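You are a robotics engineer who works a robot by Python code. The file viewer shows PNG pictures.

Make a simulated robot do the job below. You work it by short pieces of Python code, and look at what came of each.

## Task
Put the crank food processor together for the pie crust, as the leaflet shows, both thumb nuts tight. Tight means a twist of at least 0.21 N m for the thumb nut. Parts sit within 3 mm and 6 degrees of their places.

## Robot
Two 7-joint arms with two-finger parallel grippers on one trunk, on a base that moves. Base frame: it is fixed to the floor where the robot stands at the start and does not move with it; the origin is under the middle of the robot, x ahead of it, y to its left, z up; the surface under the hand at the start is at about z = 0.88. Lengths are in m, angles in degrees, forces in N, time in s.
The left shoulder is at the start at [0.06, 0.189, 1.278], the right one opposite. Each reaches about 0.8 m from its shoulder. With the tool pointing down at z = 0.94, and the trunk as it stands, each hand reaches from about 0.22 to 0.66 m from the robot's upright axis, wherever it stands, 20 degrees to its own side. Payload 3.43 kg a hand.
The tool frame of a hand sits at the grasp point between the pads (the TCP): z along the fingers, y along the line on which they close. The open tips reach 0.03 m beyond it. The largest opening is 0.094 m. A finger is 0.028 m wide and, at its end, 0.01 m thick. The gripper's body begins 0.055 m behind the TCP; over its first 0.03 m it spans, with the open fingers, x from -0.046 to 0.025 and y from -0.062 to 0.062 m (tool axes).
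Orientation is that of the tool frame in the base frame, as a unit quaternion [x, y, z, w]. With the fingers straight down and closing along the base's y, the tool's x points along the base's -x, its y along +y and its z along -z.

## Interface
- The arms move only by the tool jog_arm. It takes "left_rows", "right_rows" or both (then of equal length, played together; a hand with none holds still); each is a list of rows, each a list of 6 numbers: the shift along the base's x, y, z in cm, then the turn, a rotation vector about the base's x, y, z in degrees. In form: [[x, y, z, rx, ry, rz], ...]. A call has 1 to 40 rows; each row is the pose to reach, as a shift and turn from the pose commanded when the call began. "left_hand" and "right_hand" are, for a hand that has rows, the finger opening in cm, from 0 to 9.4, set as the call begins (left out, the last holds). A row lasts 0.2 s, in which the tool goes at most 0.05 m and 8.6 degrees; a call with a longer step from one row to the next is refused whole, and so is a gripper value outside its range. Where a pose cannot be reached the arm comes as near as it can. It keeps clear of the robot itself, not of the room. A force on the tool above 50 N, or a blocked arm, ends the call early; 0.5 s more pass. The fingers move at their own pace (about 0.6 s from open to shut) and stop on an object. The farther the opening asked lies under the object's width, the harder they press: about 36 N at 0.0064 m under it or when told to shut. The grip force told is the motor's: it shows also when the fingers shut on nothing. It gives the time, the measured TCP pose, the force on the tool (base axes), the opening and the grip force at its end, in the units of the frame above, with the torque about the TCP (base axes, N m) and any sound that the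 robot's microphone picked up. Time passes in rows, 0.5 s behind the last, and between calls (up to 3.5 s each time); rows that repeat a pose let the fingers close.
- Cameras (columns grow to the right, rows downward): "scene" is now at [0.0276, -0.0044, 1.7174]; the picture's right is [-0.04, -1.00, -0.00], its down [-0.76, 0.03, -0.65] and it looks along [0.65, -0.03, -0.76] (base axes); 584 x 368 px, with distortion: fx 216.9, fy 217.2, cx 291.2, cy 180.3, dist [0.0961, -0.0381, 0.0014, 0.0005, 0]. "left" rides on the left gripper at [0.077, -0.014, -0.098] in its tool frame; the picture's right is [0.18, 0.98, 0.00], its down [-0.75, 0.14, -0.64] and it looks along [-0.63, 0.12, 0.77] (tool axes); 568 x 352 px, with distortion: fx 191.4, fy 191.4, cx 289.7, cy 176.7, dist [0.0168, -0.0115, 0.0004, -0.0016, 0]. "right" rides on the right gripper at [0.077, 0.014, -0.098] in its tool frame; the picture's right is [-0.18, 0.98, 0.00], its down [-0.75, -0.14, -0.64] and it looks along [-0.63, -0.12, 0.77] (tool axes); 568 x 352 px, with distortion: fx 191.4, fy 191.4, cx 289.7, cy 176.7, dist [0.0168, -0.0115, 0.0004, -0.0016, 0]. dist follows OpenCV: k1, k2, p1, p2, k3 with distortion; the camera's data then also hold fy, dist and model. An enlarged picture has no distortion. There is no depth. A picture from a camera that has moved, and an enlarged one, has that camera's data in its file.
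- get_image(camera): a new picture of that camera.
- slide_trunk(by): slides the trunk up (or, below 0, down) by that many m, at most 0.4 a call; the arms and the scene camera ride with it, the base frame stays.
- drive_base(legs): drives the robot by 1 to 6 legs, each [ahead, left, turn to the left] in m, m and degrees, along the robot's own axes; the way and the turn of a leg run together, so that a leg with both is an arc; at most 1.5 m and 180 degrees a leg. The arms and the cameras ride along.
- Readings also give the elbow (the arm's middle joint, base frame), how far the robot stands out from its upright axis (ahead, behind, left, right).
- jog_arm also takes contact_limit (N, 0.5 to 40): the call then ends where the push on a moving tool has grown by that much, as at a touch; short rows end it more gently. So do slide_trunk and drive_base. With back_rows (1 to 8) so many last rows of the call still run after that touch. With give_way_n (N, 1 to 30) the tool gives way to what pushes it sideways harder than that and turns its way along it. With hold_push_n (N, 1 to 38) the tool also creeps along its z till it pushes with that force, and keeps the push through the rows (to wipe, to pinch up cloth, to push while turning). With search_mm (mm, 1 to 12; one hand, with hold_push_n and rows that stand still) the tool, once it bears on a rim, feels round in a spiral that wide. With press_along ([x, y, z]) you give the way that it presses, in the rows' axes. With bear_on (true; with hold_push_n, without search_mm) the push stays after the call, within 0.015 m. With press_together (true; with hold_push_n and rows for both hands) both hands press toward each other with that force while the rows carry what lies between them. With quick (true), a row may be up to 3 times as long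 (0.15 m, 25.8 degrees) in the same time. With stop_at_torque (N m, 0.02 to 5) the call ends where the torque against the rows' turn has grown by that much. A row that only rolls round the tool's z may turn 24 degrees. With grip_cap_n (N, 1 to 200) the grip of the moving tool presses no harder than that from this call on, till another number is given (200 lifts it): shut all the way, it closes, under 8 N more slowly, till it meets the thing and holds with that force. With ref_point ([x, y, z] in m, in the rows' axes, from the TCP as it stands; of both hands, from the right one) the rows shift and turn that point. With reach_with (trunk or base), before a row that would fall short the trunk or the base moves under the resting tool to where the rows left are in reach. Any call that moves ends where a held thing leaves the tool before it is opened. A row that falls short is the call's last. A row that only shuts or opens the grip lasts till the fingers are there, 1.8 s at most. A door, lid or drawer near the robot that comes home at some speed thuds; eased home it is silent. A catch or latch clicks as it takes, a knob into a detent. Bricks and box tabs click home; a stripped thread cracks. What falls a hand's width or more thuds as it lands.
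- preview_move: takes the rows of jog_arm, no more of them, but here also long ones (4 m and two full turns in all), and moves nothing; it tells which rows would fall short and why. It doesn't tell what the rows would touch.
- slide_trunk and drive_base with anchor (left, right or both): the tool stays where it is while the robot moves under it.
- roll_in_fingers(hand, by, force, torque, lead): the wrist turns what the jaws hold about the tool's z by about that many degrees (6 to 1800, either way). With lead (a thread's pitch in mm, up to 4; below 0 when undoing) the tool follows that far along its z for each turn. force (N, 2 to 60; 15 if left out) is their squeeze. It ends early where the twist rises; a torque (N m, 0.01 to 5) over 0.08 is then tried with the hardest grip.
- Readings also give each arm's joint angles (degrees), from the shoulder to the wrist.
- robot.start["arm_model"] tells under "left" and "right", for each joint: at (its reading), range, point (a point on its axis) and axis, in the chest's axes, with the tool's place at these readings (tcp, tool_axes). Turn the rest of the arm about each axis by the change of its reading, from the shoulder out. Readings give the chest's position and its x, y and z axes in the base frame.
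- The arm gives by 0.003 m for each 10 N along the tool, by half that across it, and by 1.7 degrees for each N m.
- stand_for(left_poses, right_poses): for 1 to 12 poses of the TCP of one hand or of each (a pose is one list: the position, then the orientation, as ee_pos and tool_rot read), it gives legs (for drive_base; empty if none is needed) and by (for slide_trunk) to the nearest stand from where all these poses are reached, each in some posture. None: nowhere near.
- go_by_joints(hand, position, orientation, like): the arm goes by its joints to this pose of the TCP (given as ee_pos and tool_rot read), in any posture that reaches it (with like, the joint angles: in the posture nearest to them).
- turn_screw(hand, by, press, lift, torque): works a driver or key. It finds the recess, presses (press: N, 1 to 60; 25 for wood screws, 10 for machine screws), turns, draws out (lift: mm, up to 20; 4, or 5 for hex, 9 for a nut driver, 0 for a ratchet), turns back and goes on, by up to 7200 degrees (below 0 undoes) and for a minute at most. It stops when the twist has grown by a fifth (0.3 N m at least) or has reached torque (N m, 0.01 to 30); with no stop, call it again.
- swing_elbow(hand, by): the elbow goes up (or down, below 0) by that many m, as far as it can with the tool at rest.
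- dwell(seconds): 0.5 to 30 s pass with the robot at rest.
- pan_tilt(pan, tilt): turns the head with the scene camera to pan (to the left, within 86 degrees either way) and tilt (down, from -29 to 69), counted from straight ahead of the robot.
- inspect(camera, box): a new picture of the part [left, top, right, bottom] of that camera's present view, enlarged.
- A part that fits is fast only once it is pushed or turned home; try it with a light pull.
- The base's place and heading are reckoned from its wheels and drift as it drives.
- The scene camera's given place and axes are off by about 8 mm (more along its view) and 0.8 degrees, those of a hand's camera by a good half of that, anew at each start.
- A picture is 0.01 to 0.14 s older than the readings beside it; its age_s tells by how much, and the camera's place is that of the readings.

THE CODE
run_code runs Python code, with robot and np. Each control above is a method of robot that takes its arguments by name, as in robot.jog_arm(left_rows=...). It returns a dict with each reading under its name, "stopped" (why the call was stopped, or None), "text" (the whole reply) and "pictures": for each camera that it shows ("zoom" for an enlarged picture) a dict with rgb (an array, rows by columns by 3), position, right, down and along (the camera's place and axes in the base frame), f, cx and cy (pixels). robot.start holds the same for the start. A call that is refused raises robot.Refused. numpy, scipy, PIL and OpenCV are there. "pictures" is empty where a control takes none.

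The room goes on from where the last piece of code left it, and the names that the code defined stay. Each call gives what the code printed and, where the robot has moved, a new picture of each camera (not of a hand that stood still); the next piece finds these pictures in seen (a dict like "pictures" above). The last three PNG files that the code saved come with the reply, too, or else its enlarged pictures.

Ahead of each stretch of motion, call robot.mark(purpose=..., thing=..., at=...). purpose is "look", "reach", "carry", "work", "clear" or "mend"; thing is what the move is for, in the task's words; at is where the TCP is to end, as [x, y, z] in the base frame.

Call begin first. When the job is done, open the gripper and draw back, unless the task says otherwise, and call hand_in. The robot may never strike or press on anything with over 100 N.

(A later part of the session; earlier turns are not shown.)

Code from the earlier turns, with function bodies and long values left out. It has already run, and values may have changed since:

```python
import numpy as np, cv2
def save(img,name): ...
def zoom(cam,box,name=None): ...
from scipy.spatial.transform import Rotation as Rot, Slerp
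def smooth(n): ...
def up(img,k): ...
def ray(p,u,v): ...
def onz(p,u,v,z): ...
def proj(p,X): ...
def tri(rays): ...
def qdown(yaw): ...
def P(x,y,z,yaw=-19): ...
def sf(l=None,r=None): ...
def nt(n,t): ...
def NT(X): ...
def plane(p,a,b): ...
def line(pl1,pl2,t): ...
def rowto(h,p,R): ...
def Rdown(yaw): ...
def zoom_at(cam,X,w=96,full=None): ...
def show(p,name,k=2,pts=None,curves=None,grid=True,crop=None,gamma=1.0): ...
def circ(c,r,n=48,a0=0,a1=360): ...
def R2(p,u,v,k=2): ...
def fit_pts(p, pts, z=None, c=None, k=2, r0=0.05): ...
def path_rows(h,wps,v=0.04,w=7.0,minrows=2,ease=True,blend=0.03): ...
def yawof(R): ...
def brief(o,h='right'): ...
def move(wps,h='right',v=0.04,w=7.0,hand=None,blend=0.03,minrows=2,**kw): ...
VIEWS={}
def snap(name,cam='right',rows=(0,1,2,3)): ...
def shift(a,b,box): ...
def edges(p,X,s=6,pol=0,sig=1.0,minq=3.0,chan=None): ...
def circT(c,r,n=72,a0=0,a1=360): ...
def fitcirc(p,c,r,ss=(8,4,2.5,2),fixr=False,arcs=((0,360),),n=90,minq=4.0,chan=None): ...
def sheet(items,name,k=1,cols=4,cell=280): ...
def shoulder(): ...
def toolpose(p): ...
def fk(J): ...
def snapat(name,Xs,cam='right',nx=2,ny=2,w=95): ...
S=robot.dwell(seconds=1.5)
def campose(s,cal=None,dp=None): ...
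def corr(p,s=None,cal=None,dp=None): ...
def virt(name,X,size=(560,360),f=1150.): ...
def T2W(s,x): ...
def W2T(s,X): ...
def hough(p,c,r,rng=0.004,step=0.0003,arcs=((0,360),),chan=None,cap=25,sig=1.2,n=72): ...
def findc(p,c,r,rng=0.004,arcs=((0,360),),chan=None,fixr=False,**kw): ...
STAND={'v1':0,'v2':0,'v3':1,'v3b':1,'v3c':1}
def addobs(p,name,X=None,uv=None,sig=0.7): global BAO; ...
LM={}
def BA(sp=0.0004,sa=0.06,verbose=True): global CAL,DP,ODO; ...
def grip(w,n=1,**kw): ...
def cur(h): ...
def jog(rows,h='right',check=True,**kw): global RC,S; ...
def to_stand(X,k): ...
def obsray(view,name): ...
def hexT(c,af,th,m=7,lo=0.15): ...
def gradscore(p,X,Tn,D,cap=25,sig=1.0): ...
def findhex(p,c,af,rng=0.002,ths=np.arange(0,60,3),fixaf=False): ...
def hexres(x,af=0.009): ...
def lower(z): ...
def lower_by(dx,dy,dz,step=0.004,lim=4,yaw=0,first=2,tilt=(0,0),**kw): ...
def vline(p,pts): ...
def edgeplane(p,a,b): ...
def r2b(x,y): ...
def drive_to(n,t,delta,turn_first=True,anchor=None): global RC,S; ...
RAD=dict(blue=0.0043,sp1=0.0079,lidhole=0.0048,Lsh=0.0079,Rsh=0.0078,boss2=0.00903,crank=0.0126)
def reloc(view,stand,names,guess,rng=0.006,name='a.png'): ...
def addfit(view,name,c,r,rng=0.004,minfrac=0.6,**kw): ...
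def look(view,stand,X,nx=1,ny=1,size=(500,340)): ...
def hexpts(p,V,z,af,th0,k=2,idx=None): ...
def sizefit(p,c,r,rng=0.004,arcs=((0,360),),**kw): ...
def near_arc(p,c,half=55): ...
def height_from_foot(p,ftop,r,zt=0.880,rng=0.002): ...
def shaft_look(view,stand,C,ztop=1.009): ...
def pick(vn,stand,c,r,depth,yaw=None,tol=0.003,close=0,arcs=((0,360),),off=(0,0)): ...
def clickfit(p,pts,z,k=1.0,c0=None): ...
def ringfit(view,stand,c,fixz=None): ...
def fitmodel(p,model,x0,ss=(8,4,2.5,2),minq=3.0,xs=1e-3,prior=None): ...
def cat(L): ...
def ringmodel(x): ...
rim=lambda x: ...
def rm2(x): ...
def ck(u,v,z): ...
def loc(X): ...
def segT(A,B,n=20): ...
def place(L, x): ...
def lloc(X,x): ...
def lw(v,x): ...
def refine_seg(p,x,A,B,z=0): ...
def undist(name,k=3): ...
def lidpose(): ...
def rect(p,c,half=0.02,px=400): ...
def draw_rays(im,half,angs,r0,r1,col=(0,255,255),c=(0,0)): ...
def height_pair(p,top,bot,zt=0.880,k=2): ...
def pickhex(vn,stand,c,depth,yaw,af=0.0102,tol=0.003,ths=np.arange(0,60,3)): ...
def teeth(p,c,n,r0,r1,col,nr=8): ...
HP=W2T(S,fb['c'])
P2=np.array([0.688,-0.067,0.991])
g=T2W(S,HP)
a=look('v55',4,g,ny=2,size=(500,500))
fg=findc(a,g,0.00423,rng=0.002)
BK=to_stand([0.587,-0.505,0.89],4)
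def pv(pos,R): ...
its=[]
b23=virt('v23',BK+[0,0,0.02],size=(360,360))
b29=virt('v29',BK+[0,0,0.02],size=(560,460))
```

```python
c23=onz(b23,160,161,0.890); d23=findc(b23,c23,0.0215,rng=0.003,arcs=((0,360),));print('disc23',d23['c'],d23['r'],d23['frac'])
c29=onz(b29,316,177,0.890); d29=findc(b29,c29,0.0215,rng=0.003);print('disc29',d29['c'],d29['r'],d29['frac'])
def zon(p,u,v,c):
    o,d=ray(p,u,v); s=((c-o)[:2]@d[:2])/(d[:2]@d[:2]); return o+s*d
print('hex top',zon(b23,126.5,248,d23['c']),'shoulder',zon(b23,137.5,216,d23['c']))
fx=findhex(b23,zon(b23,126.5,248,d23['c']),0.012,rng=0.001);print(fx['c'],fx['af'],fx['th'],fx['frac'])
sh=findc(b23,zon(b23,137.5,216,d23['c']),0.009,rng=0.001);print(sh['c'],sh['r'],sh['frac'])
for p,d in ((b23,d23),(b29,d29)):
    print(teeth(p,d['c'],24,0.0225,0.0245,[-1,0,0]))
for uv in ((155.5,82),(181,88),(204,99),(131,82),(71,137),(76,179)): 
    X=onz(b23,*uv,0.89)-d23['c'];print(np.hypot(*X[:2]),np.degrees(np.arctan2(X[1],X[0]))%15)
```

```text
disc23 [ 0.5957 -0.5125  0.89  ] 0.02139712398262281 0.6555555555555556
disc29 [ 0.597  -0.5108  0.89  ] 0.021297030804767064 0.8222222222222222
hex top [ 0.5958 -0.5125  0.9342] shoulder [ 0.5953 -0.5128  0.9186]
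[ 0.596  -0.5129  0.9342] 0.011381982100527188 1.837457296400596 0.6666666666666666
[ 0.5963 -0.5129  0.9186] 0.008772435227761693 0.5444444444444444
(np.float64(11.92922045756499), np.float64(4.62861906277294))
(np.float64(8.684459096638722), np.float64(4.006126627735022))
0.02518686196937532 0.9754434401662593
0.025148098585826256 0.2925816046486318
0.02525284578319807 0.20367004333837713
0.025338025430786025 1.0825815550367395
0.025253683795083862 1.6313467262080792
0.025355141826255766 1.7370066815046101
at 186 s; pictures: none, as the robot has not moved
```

```python
RS=np.array([0.679,-0.106,1.028])
snapat('v55',[P2+[0,0,0.008],RS-[0,0,0.02]],nx=1,ny=1)
b=virt('v55',P2+[0,0,0.012],size=(260,260)); t2=findc(b,P2+[0,0,0.012],0.003,rng=0.003);print('pin2',t2['c'],t2['r'],t2['frac'])
c=virt('v55',RS-[0,0,0.02],size=(360,360))
show(b,'a.png',k=3,curves=[circ(t2['c'],t2['r'])]);show(c,'b.png',k=3,gamma=1.5,curves=[circ(RS,0.003),circ(RS-[0,0,0.037],0.0045)])
BK=np.array([0.5963,-0.5115,0.935])
for z in (0.951,0.98,1.02,1.06):
    print(z,pv([BK[0],BK[1],z],Rdown(61.5)))
```

```text
pin2 [ 0.6889 -0.064   1.003 ] 0.0030193705249455744 0.8333333333333334
0.951 right hand would fall short: row 1 (row 1: joint 6 at its end (1 is at the shoulder); short by 0.01 m and 1.0 degrees; the last pose is in reach with the trunk moved by -0.05 m; with reach_with the robot looks for a place from which the rows are in reach)
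0.98 every row is in reach
1.02 every row is in reach
1.06 every row is in reach
at 186 s; pictures: scene, a.png, b.png
```

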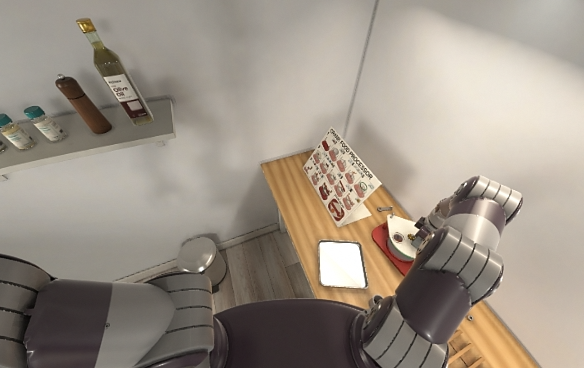

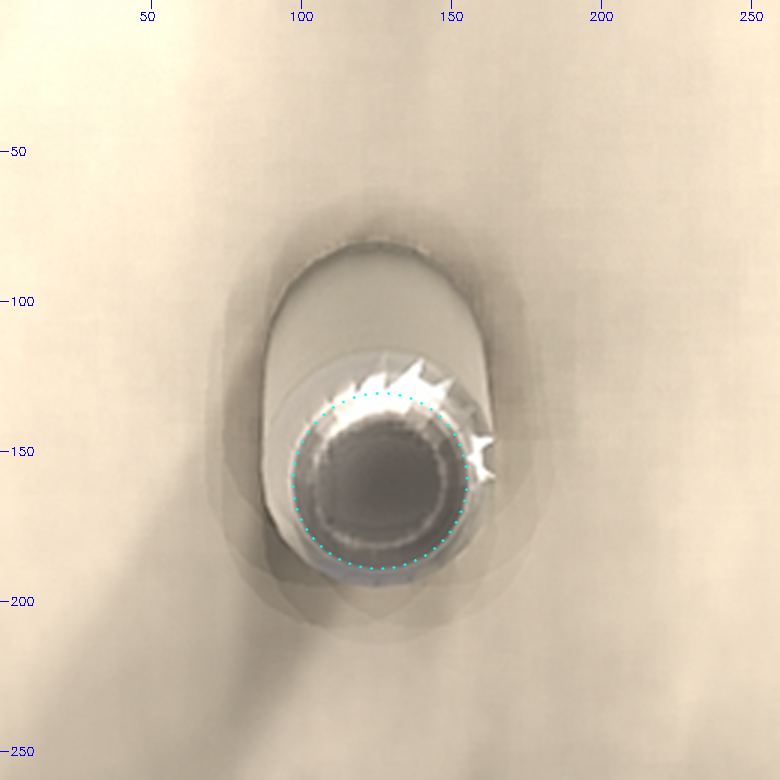

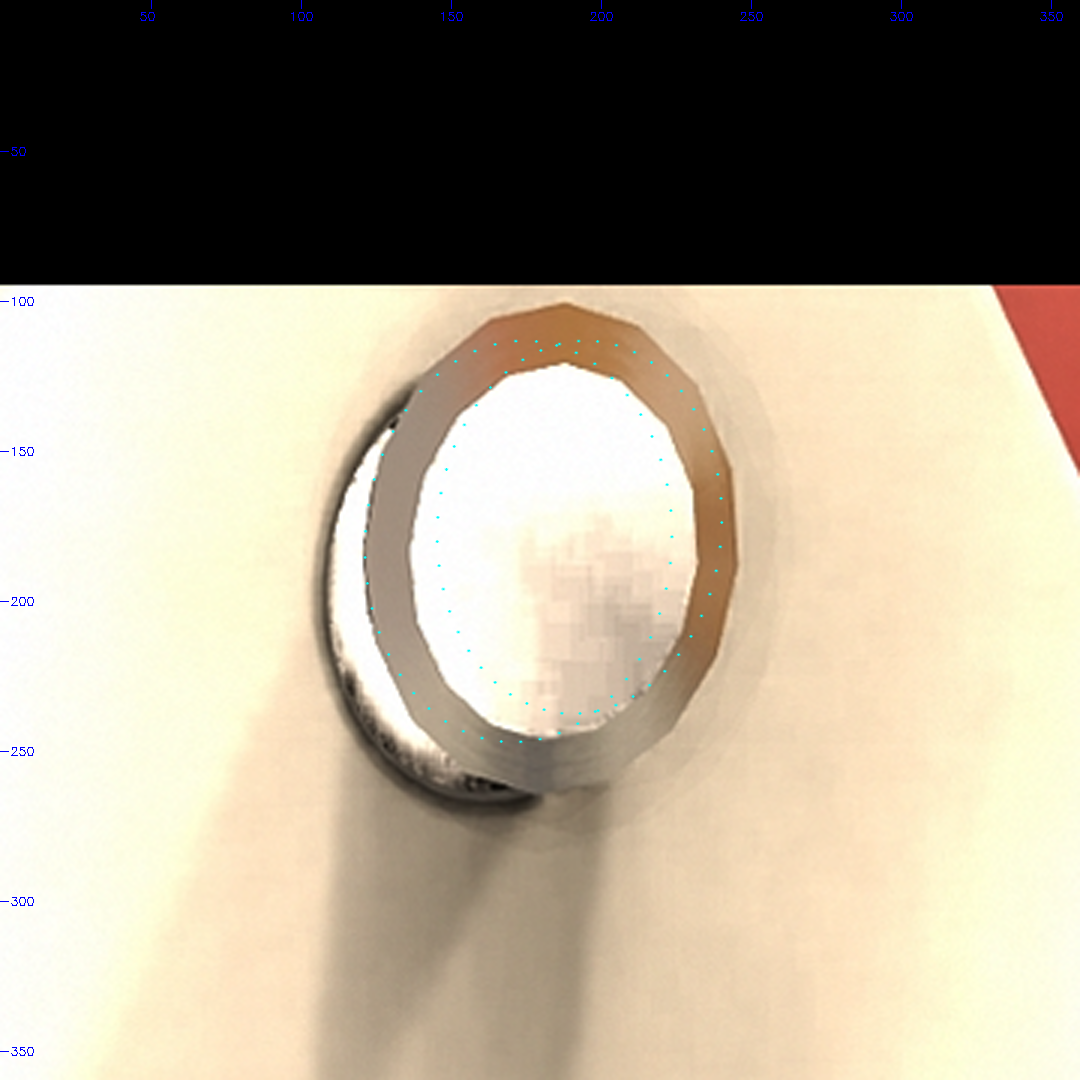

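```python
c=virt('v55',RS-[0,0,0.02],size=(360,360))
ft=findc(c,RS,0.0036,rng=0.002);print('flat',ft['c'],ft['r'],ft['frac'],c['position'])
fo=findc(c,RS,0.0047,rng=0.002);print('outer',fo['c'],fo['r'],fo['frac'])
u=undist('v51',4)
RSx=ft['c'].copy()
pts=[[RSx[0],RSx[1],z] for z in (0.991,1.01,1.028,1.044)]
uv=proj(u,pts);print(uv)
x0,y0=uv.min(0)-120;x1,y1=uv.max(0)+120
show(u,'a.png',k=2,pts=pts,crop=(x0,y0,x1,y1))
```

```text
flat [ 0.6807 -0.1057  1.028 ] 0.0035749179373486093 0.3888888888888889 [ 0.6837 -0.106   1.1236]
outer [ 0.68  -0.105  1.028] 0.004695955643614774 0.25555555555555554
[[ 231.8354 1098.2973]
 [ 122.5204 1218.2684]
 [  -7.5644 1361.0339]
 [-153.7977 1521.522 ]]
at 186 s; pictures: a.png
```

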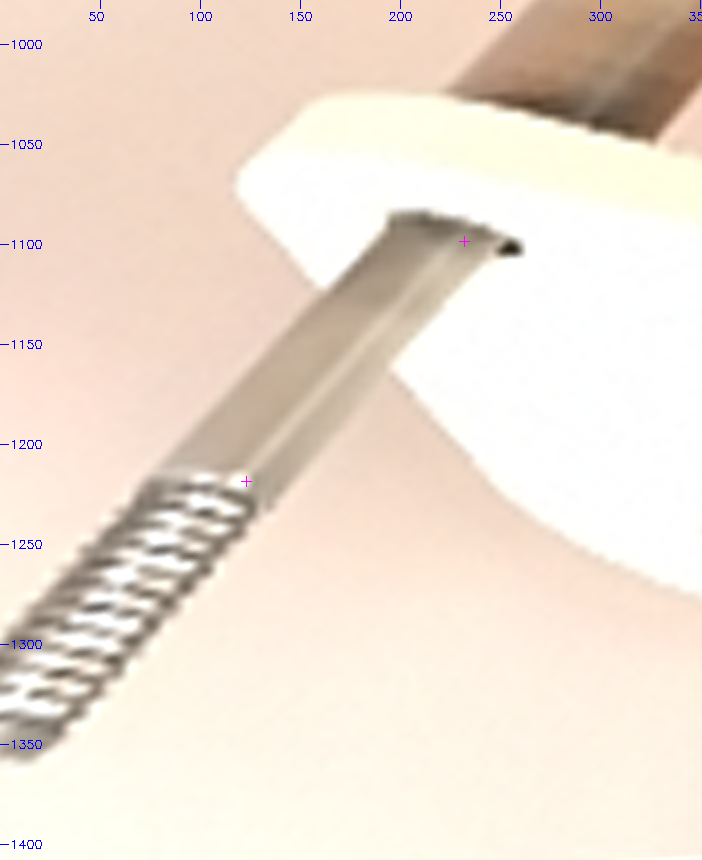

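```python
def undist_at(name,X,f=1150.,size=(500,500),rot=True):
    V=VIEWS[name];fl=V['full'];q=corr({},V['S']);o=q['position'];d=np.array(X)-o;d/=np.linalg.norm(d)
    r=np.cross(d,[0,0,1.]);r/=np.linalg.norm(r);dn=np.cross(d,r)
    p=dict(position=o,right=r,down=dn,along=d,f=f,cx=size[0]/2,cy=size[1]/2)
    U,W=np.meshgrid(np.arange(size[0]),np.arange(size[1]))
    D=d+((U-p['cx'])/f)[...,None]*r+((W-p['cy'])/f)[...,None]*dn
    q.update(f=fl['f'],fy=fl['fy'],cx=fl['cx'],cy=fl['cy'],dist=fl['dist'])
    uv=proj(q,o+D.reshape(-1,3)).astype(np.float32).reshape(size[1],size[0],2)
    p['rgb']=cv2.remap(fl['rgb'],uv[...,0],uv[...,1],cv2.INTER_CUBIC);return p
p=undist_at('v51',[0.68,-0.105,1.01],f=2400,size=(500,700))
cur_=[circ([0.679,-0.106,z],r,24) for z,r in ((0.995,0.004),(1.0,0.005),(1.005,0.004))]
show(p,'a.png',k=1.5,curves=cur_,pts=[[0.679,-0.106,z] for z in (0.991,1.01,1.02,1.028)],gamma=1.5)
print(p['position'],np.linalg.norm(p['position']-[0.68,-0.105,1.01]))
```

```text
[ 0.465  -0.1607  1.0517] 0.22598628398253354
at 186 s; pictures: a.png
```

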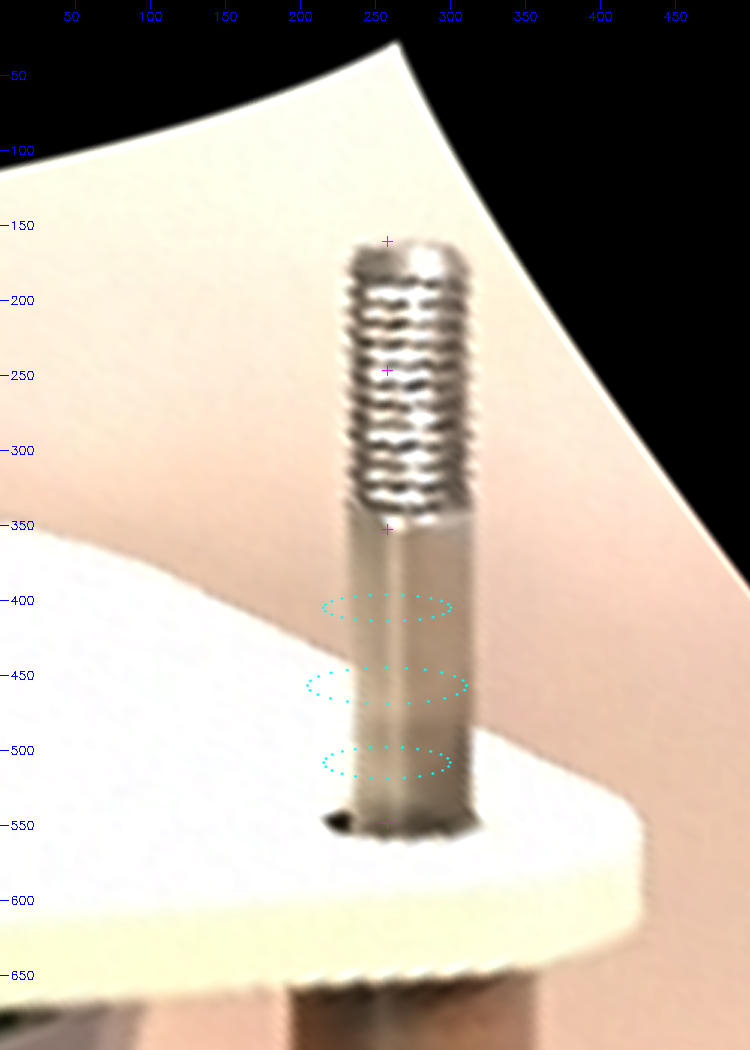

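```python
ft=findc(c,onz(c,184,183,1.0275),0.0031,rng=0.0005);print('flat',ft['c'],ft['r'],ft['frac'])
D_pin2=t2['c']-ft['c'];print('pin2 - stud',D_pin2)
p0=np.array(S['right_ee_pos'])
robot.mark(purpose='clear',thing='blue gear',at=[p0[0],p0[1],1.075])
jog([[0]*6]+path_rows('right',[(p0+[0,0,0.048],None)],v=0.03),right_hand=3.5)
a=look('v56',4,[0.692,-0.045,1.0],ny=3,size=(400,600));snapat('v56',[RS],nx=1,ny=1)
show(a,'a.png',k=2)
t2b=findc(a,t2['c'],0.003,rng=0.003);print('pin2',t2b['c'],t2b['r'],t2b['frac'])
c=virt('v56',RS,size=(300,300));ftb=findc(c,ft['c'],0.0031,rng=0.003);print('flat',ftb['c'],ftb['r'],ftb['frac'],t2b['c']-ftb['c'])
show(c,'b.png',k=2,curves=[circ(ftb['c'],ftb['r'])])
```

```text
flat [ 0.6796 -0.1057  1.0275] 0.0030265674019256186 0.9888888888888889
pin2 - stud [ 0.0093  0.0417 -0.0245]
t 187.9 stop: None | pos [0.6959, -0.0294, 1.0735] yaw 90.24 z [-0.      0.0028] F [-0.1, -0.7, 0.4] T [0.01, 0.0, 0.0] w 0.0354 g 0.1 J [44.5, 51.4, 18.0, 77.4, 0.3, 33.1, -83.9] chest z 1.3623
pin2 [ 0.6873 -0.0661  1.003 ] 0.003037895931907509 0.5777777777777777
flat [ 0.6782 -0.1071  1.0275] 0.003034042637129629 1.0 [ 0.0091  0.041  -0.0245]
at 188 s; pictures: scene, right, a.png, b.png
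```

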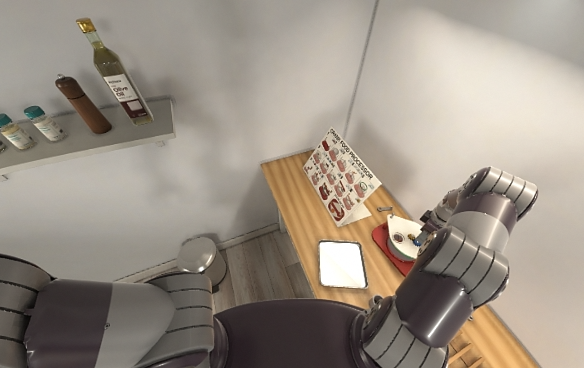

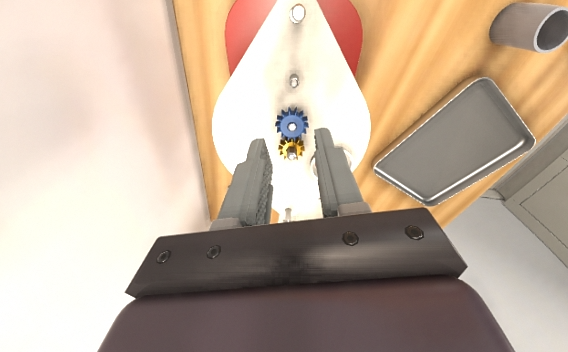

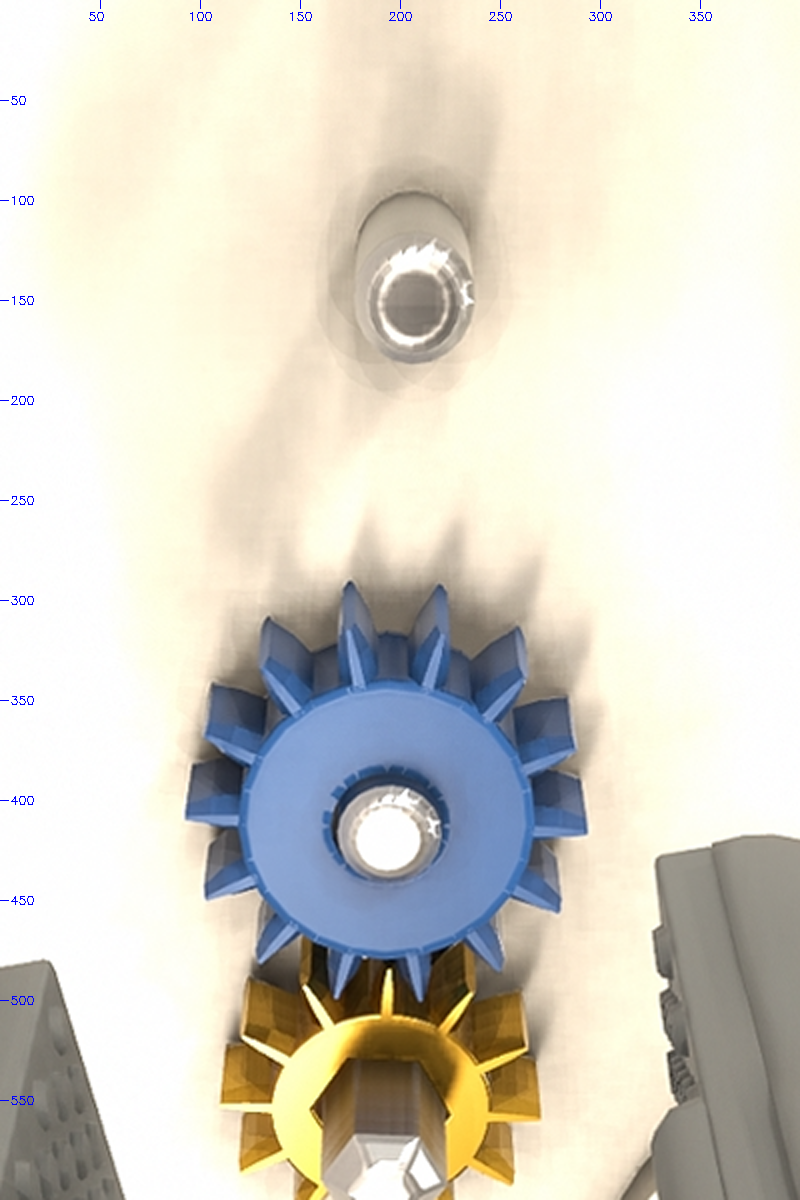

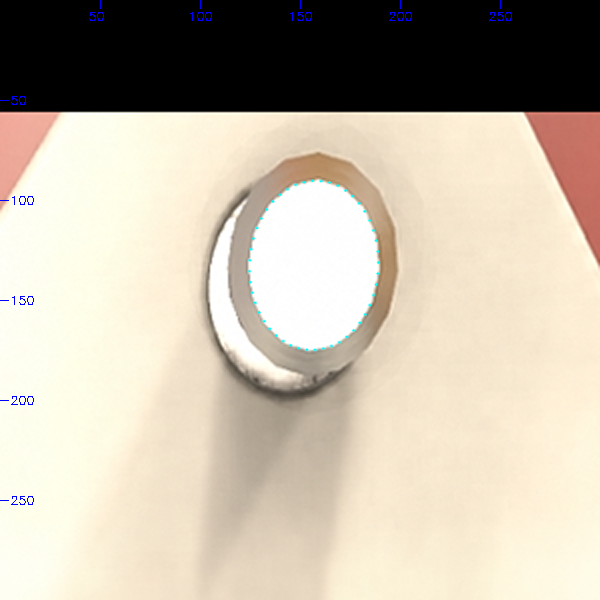

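```python
D_pin2=np.array([0.0092,0.0412,-0.0245])
robot.mark(purpose='reach',thing='black gear',at=[BK[0],BK[1],0.951])
move([([0.66,-0.16,1.085],Rdown(80)),([0.605,-0.44,1.05],Rdown(64)),([BK[0],BK[1],1.02],Rdown(61.5)),([BK[0],BK[1],1.0],None)],v=0.04,blend=0.025,hand=2.8)
a=look('v57',4,BK-[0,0,0.025],ny=2,size=(500,500))
d=findc(a,[BK[0],BK[1],0.89],0.0214,rng=0.005,arcs=((130,350),));print('disc',d['c'],d['r'],d['frac'])
fx=findhex(a,[*d['c'][:2],0.9335],0.0118,rng=0.003);print('hex',fx['c'],fx['af'],fx['th'],fx['frac'])
show(a,'a.png',k=2,gamma=0.55,curves=[circ(d['c'],d['r']),fx['curve']])
```

```text
t 192.2 stop: None | pos [0.5977, -0.5106, 0.9985] yaw 61.49 z [0.0017 0.001 ] F [0.2, 0.3, 0.9] T [0.01, 0.01, 0.01] w 0.0283 g 0.0 J [101.1, 88.2, 1.5, 36.0, 0.1, 54.1, -111.6] chest z 1.3634
disc [ 0.5971 -0.5114  0.89  ] 0.021408587078366615 0.9272727272727272
hex [ 0.5975 -0.511   0.9335] 0.012079843693656101 1.2083720806623124 0.9523809523809523
at 192 s; pictures: scene, right, a.png
```

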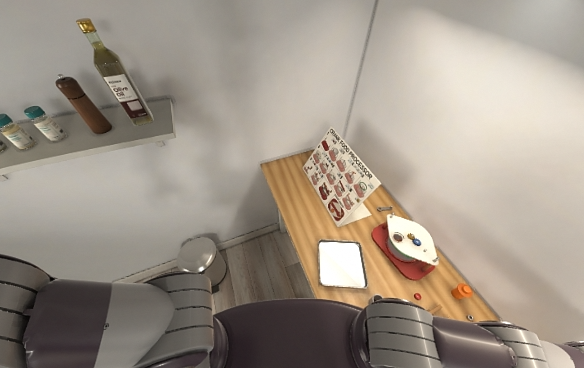

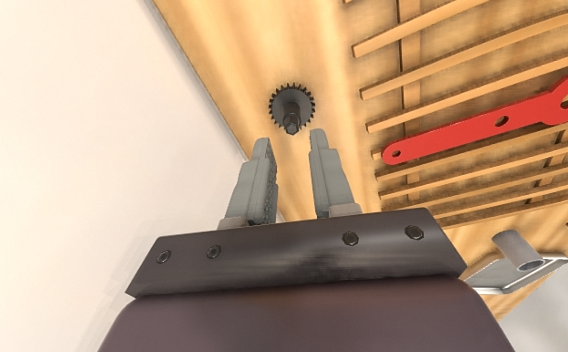

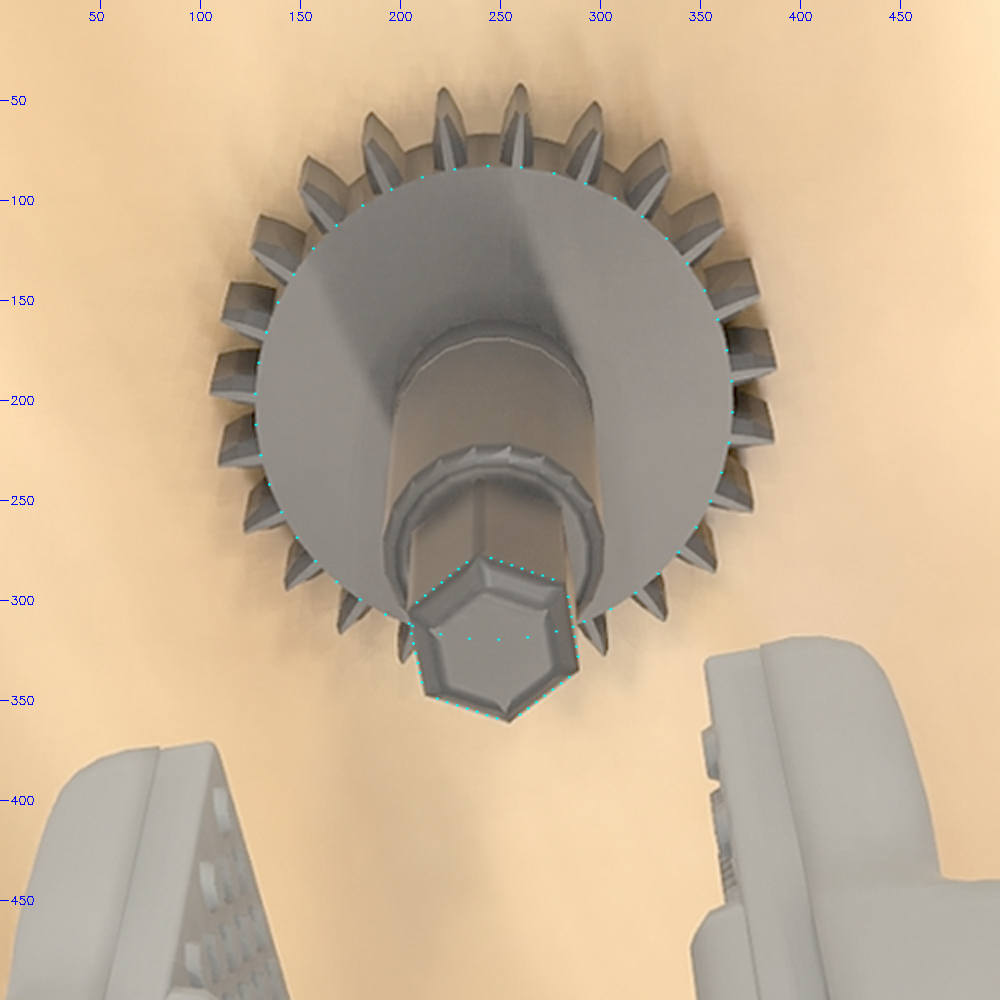

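```python
BRa=to_stand([0.535,-0.395,0.902],4);BRb=to_stand([0.435,-0.365,0.902],4)
snapat('v57',[BRa,(BRa+BRb)/2,BRb,BRb+(BRb-BRa)*0.55],nx=1,ny=1)
S=robot.slide_trunk(by=-0.0478);brief(S);RC=Rot.from_quat(S['right_tool_rot'])
a=look('v58',4,[0.5973,-0.5112,0.912],ny=2,size=(500,500))
fx=findhex(a,fx['c'],0.012,rng=0.003);print('hex',fx['c'],fx['af'],fx['th'],fx['frac'],W2T(S,fx['c']))
d=findc(a,d['c'],0.0214,rng=0.003,arcs=((190,300),),fixr=True);print('disc',d['c'],d['r'],d['frac'],W2T(S,d['c']))
show(a,'a.png',k=2,gamma=0.55,curves=[circ(d['c'],d['r']),fx['curve']])
```

```text
t 193.4 stop: None | pos [0.5972, -0.5117, 0.9519] yaw 61.49 z [0.0017 0.001 ] F [0.4, -0.3, -0.2] T [-0.01, 0.0, 0.05] w 0.0283 g 0.0 J [101.0, 88.9, 0.1, 36.7, 0.1, 54.1, -111.5] chest z 1.3165
hex [ 0.5961 -0.5118  0.9335] 0.012103380994750886 1.082978150758616 0.9285714285714286 [0.0007 0.0009 0.0184]
disc [ 0.5956 -0.5124  0.89  ] 0.0214 0.8888888888888888 [0.0014 0.0011 0.0619]
at 193 s; pictures: scene, right, left, a.png
```

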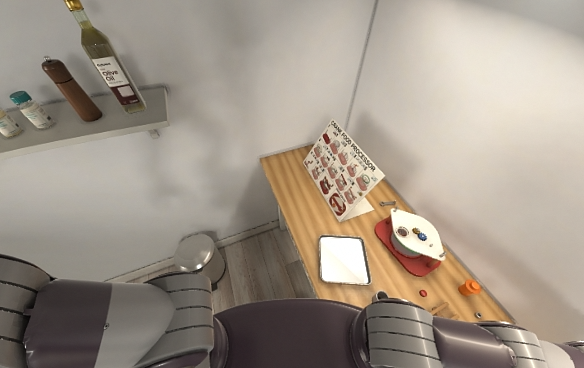

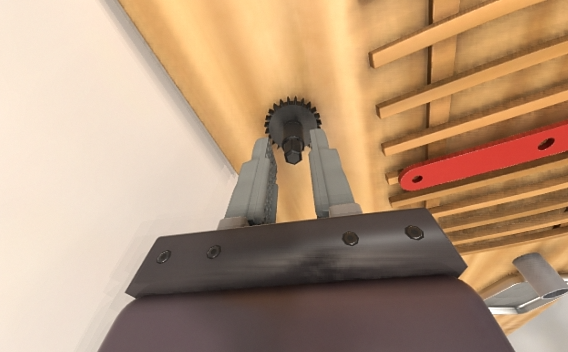

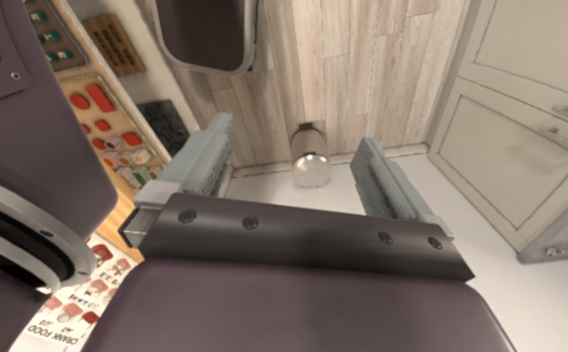

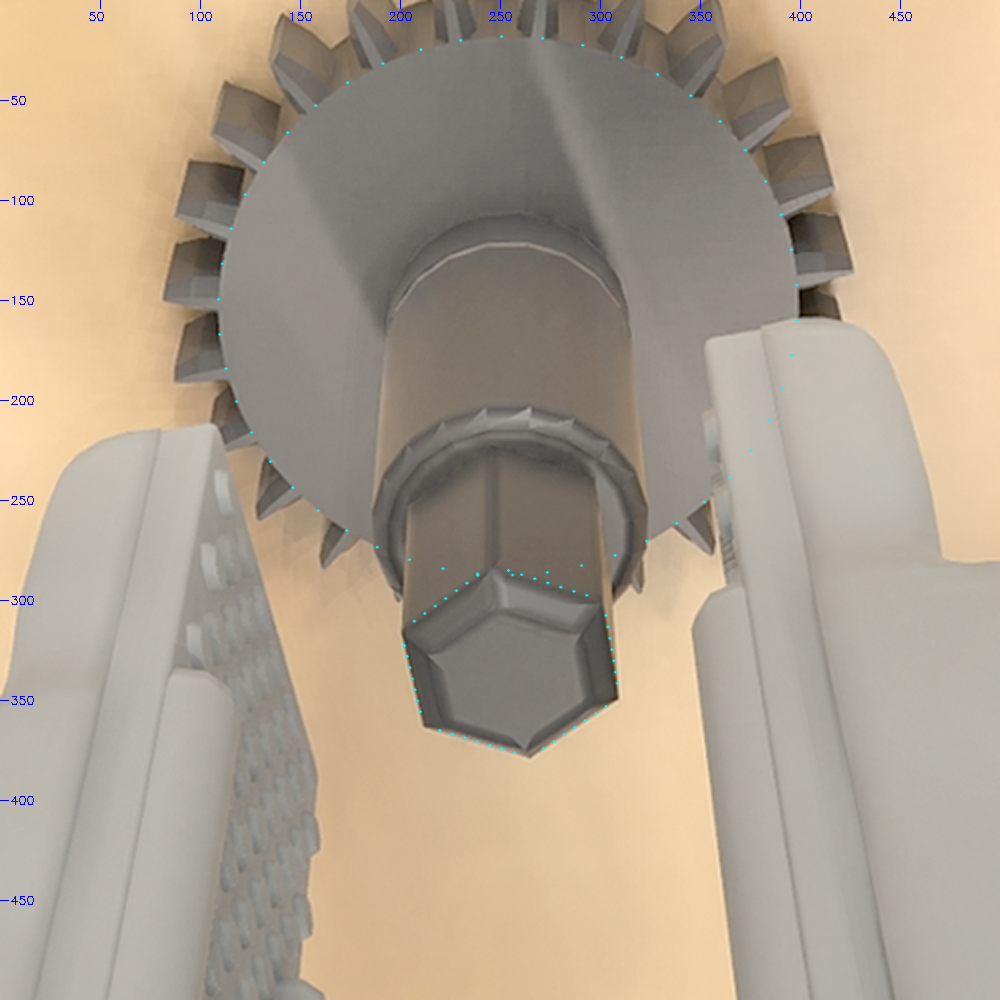

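```python
grip(0)
a=look('v59',4,[0.5961,-0.512,0.912],ny=2,size=(500,500))
fx=findhex(a,[*fx['c'][:2],0.9345],0.012,rng=0.003);print('hex',fx['c'],fx['af'],fx['th'],fx['frac'],W2T(S,fx['c']))
d=findc(a,d['c'],0.0214,rng=0.003,arcs=((175,305),),fixr=True);print('disc',d['c'],d['r'],d['frac'],W2T(S,d['c']))
show(a,'a.png',k=2,gamma=0.55,curves=[circ(d['c'],d['r']),fx['curve']])
```

```text
t 194.0 stop: None | pos [0.5972, -0.5116, 0.9517] yaw 61.49 z [0.0017 0.001 ] F [-0.5, 0.4, -0.4] T [-0.02, 0.01, -0.03] w 0.0106 g 36.6 J [101.1, 89.1, 0.0, 36.4, 0.2, 54.4, -111.6] chest z 1.3165
hex [ 0.5963 -0.5122  0.9345] 0.012019157657402546 1.8179428758775507 0.5238095238095238 [0.001  0.0005 0.0172]
disc [ 0.5965 -0.5128  0.89  ] 0.0214 0.8125 [0.0015 0.0001 0.0617]
at 194 s; pictures: scene, right, a.png
```

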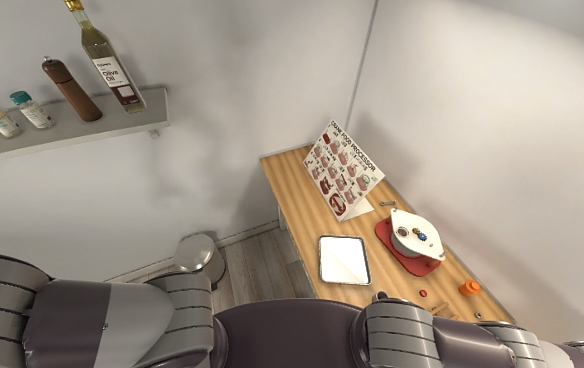

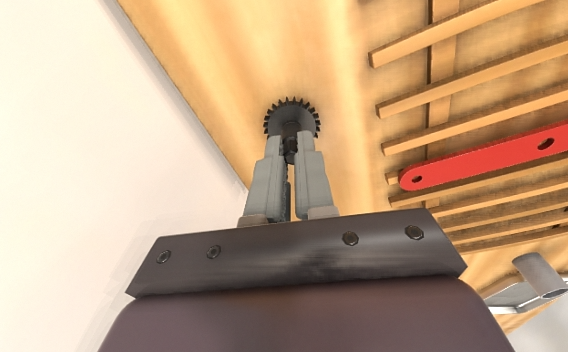

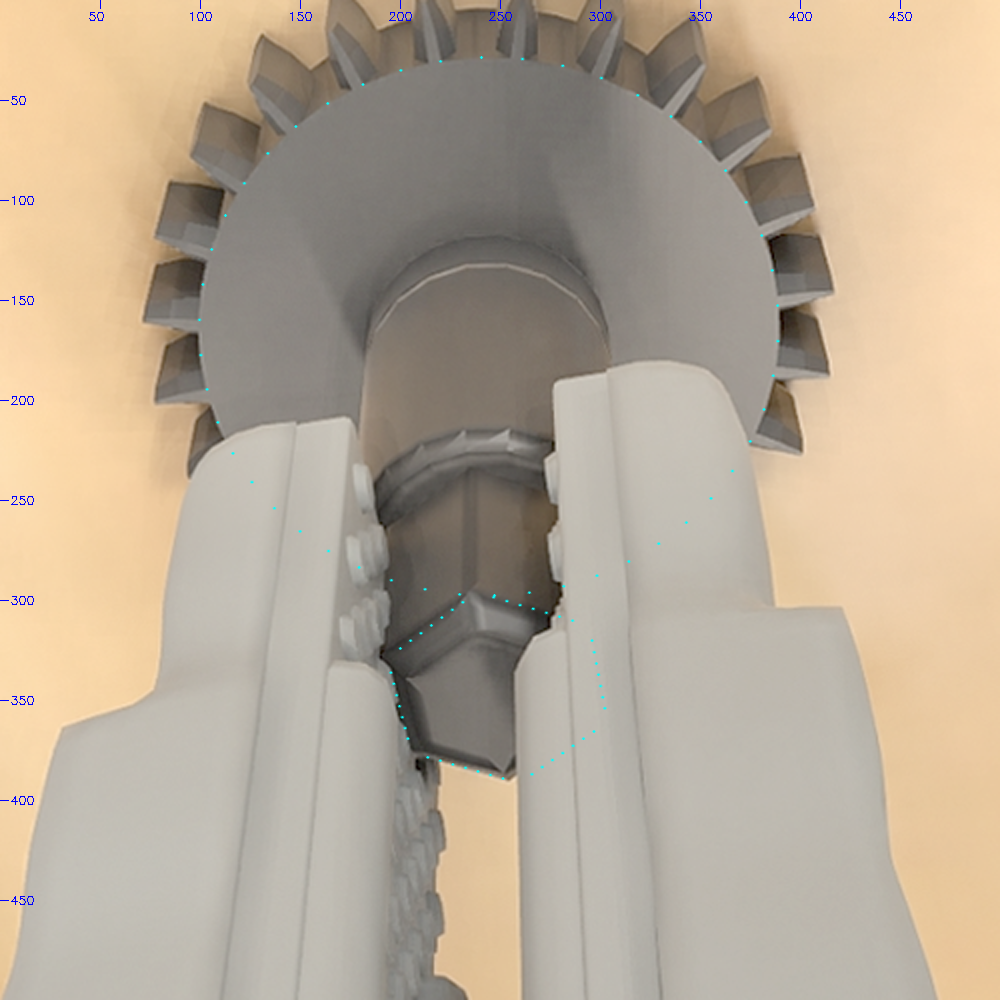

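```python
d2=findc(a,d['c'],0.0214,rng=0.001,arcs=((140,340),));o=a['position'];cs=o+(d2['c']-o)*0.0214/d2['r'];print(d2['r'],d2['frac'],W2T(S,cs))
HP=W2T(S,d['c']);HP[0]=0.0013
ab=virt('v56',[0.692,-0.045,1.0],size=(400,600));fbl=findc(ab,[0.696,-0.0285,1.002],0.0112,rng=0.002);print(fbl['c'],fbl['r'],fbl['frac'])
phb,q=teeth(ab,fbl['c'],14,0.012,0.0148,[-1,0,0.3]);axd=np.degrees(np.arctan2(*(t2b['c']-fbl['c'])[1::-1]));print('blue phase',phb,'axis',axd,'gap off',(phb+12.857-axd+12.857)%25.714-12.857)
P2=np.array([0.688,-0.0655,0.992]);yw=47.2
tg=P2-Rdown(yw).apply([HP[0],HP[1],0])
robot.mark(purpose='carry',thing='black gear',at=[tg[0],tg[1],1.064])
S=robot.slide_trunk(by=0.047);brief(S);RC=Rot.from_quat(S['right_tool_rot'])
move([([0.60,-0.47,1.06],None),([0.64,-0.22,1.125],Rdown(52)),([tg[0],tg[1],1.125],Rdown(yw)),([tg[0],tg[1],1.088],None)],v=0.036,blend=0.02)
g=T2W(S,HP)
a=look('v60',4,g,ny=2,nx=2,size=(560,500));snapat('v60',[RS],nx=1,ny=1)
d=findc(a,g,0.0214,rng=0.002,arcs=((125,325),));print('disc',d['c'],d['r'],d['frac'],W2T(S,d['c']))
c=virt('v60',RS,size=(300,300));ft=findc(c,[0.679,-0.1065,1.0275],0.00303,rng=0.004);print('flat',ft['c'],ft['r'],ft['frac'],'pin2',ft['c']+D_pin2)
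show(a,'a.png',k=2,gamma=0.7,curves=[circ(d['c'],d['r']),circ(ft['c'],ft['r'])])
```

```text
0.021485352426426158 0.84 [0.0017 0.0002 0.0611]
[ 0.6956 -0.0285  1.002 ] 0.011193009722724781 0.7333333333333333
blue phase 12.38087772555853 axis -102.49467268618749 gap off -0.8374495882539748
t 195.2 stop: None | pos [0.5975, -0.5113, 0.9977] yaw 61.49 z [0.0017 0.001 ] F [0.2, 0.2, 0.4] T [0.01, -0.02, 0.01] w 0.0106 g 35.8 J [101.0, 88.4, 0.7, 36.5, 0.2, 54.3, -111.5] chest z 1.3607
t 199.7 stop: None | pos [0.6895, -0.0639, 1.0889] yaw 47.28 z [-0.0039 -0.0061] F [0.5, 0.5, -0.6] T [-0.01, 0.0, -0.01] w 0.0106 g 36.3 J [48.6, 46.4, 20.6, 79.4, -0.6, 33.8, -44.2] chest z 1.3601
disc [ 0.6882 -0.0652  1.0272] 0.021472133705698115 0.82 [0.0014 0.0001 0.0617]
flat [ 0.6785 -0.1063  1.0275] 0.0029859182981279496 1.0 pin2 [ 0.6877 -0.0651  1.003 ]
at 200 s; pictures: scene, right, left, a.png
```

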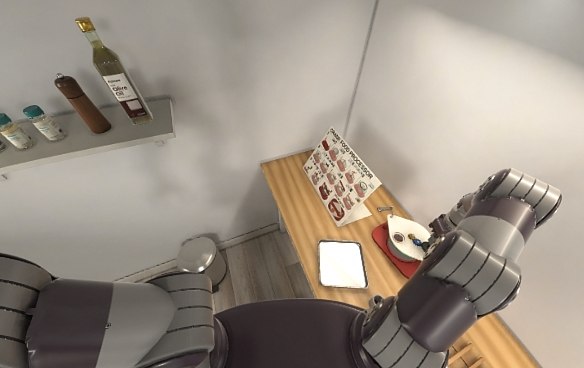

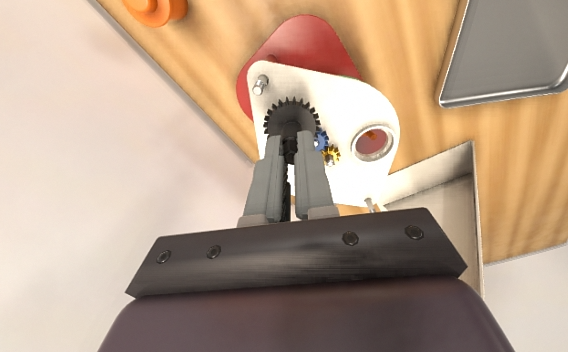

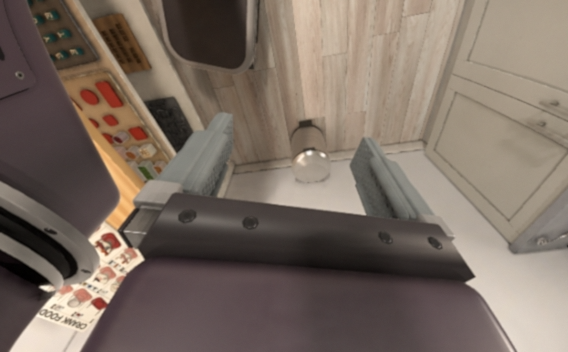

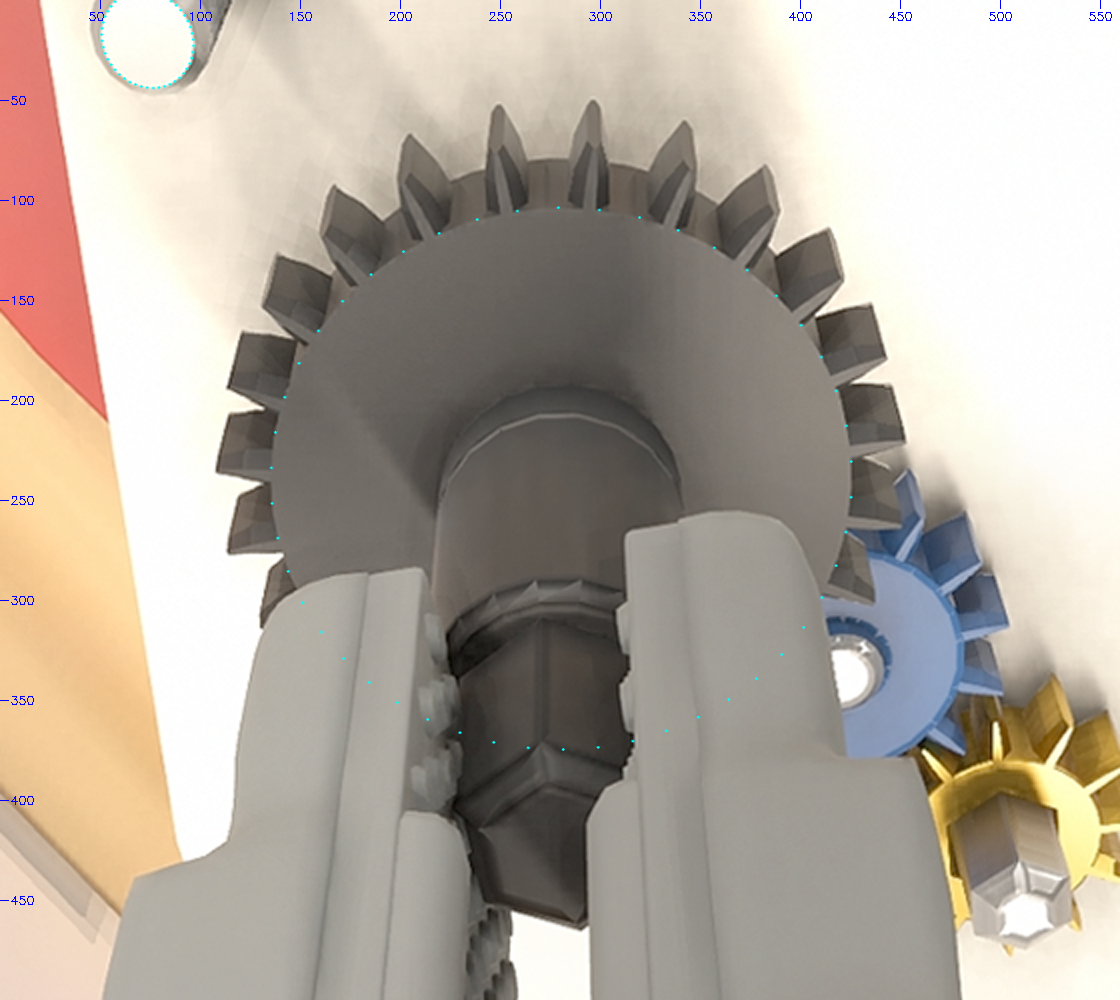

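```python
print('pin1',onz(a,424,338,1.003))
lower_by(-0.0004,0.0001,0.0275,step=0.003,lim=8,yaw=0.3)
g=T2W(S,HP);print('disc top',g)
a=look('v61',4,g,ny=2,nx=2,size=(560,500))
d=findc(a,g,0.0214,rng=0.002,arcs=((125,325),));print('disc',d['c'],d['r'],d['frac'],W2T(S,d['c']))
show(a,'a.png',k=2,gamma=0.7,curves=[circ(d['c'],d['r'])])
```

```text
pin1 [ 0.6956 -0.0272  1.003 ]
t 202.1 stop: None | pos [0.6886, -0.0646, 1.0655] yaw 47.75 z [-0.002  -0.0053] F [-0.5, -0.9, 6.3] T [0.06, -0.04, -0.02] w 0.0106 g 36.2 J [48.6, 49.6, 21.5, 77.7, -0.6, 31.3, -44.7] chest z 1.3615
sank 0.0234
disc top [ 0.6875 -0.0658  1.0038]
disc [ 0.6874 -0.0659  1.0038] 0.02145923410641413 0.8 [0.0014 0.0001 0.0617]
at 202 s; pictures: scene, right, a.png
```

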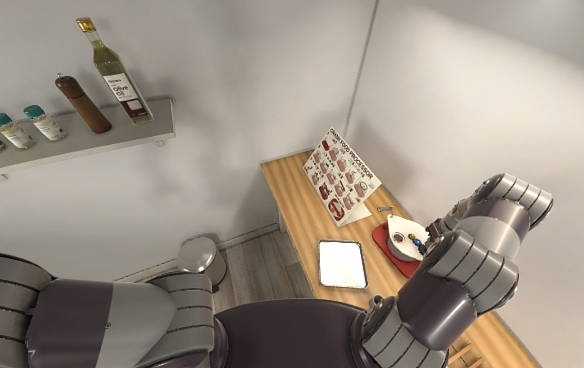

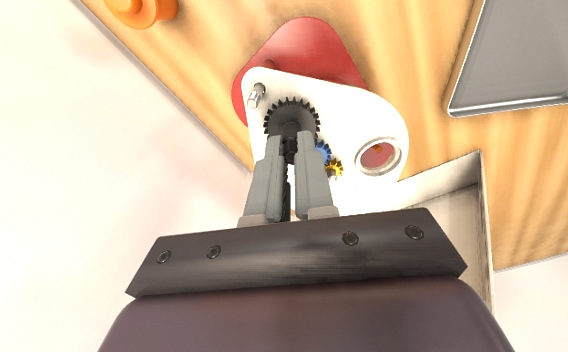

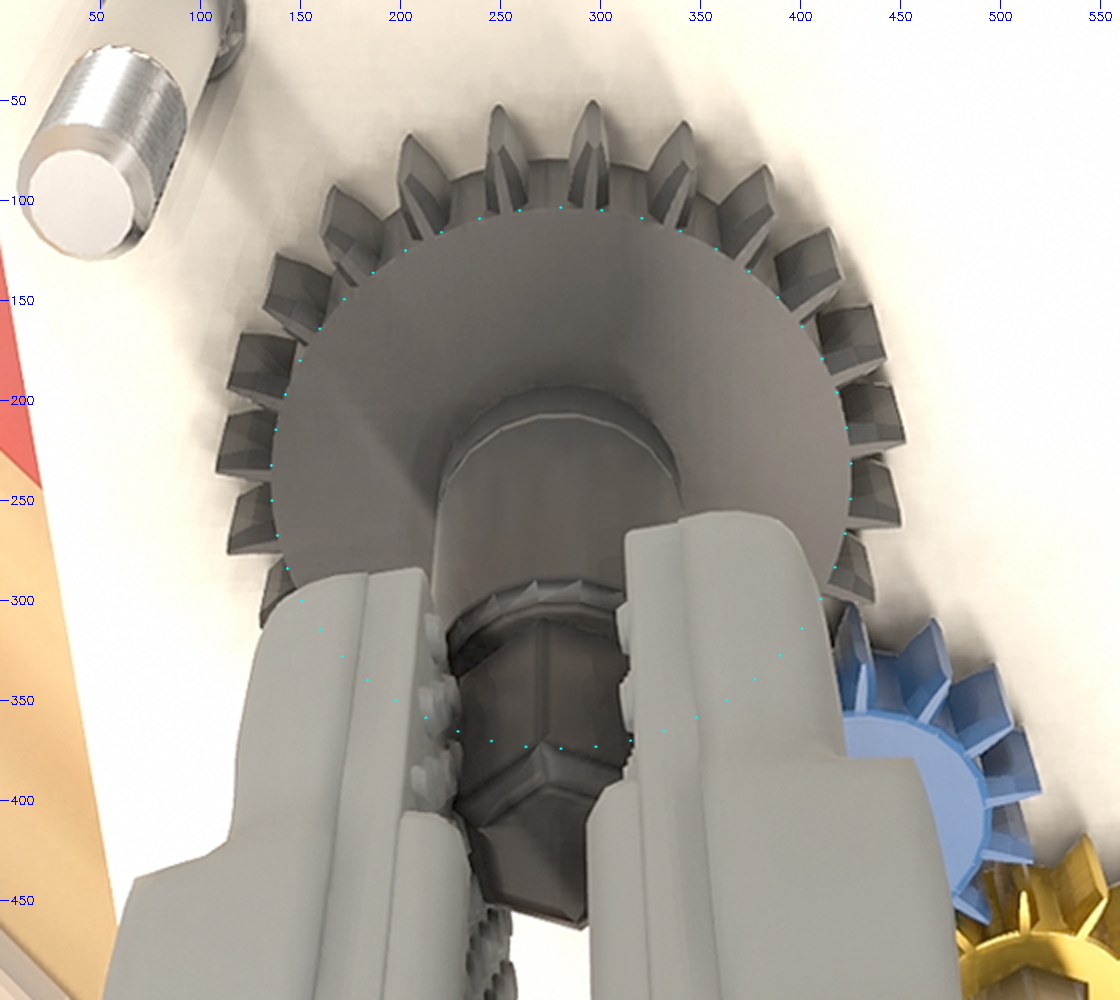

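```python
p0=np.array(S['right_ee_pos'])
robot.mark(purpose='clear',thing='black gear',at=[p0[0],p0[1],1.1])
jog([[0]*6]+path_rows('right',[(p0+[0,0,0.034],None)],v=0.03),right_hand=3.0)
a=look('v62',4,[0.692,-0.045,1.01],ny=2,nx=2,size=(600,500))
d=findc(a,[0.6875,-0.0658,1.002],0.0214,rng=0.003,arcs=((125,340),));o=a['position'];print('disc',d['c'],d['r'],d['frac'],o+(d['c']-o)*0.0214/d['r'])
show(a,'a.png',k=2,gamma=0.8,curves=[circ(d['c'],d['r'])])
print(to_stand(LM['sp1'],4),RAD.get('sp1'))
```

```text
t 204.3 stop: None | pos [0.6893, -0.0672, 1.0944] yaw 47.65 z [-0.0057 -0.0069] F [0.2, -0.2, 1.0] T [-0.01, 0.02, 0.01] w 0.0299 g 0.1 J [48.9, 45.5, 20.7, 79.8, -0.7, 34.3, -45.0] chest z 1.3608
disc [ 0.6884 -0.0664  1.002 ] 0.021503009690203637 0.8113207547169812 [ 0.6881 -0.0666  1.0029]
[ 0.6533 -0.2939  0.8933] 0.0079
at 204 s; pictures: scene, right, a.png
```

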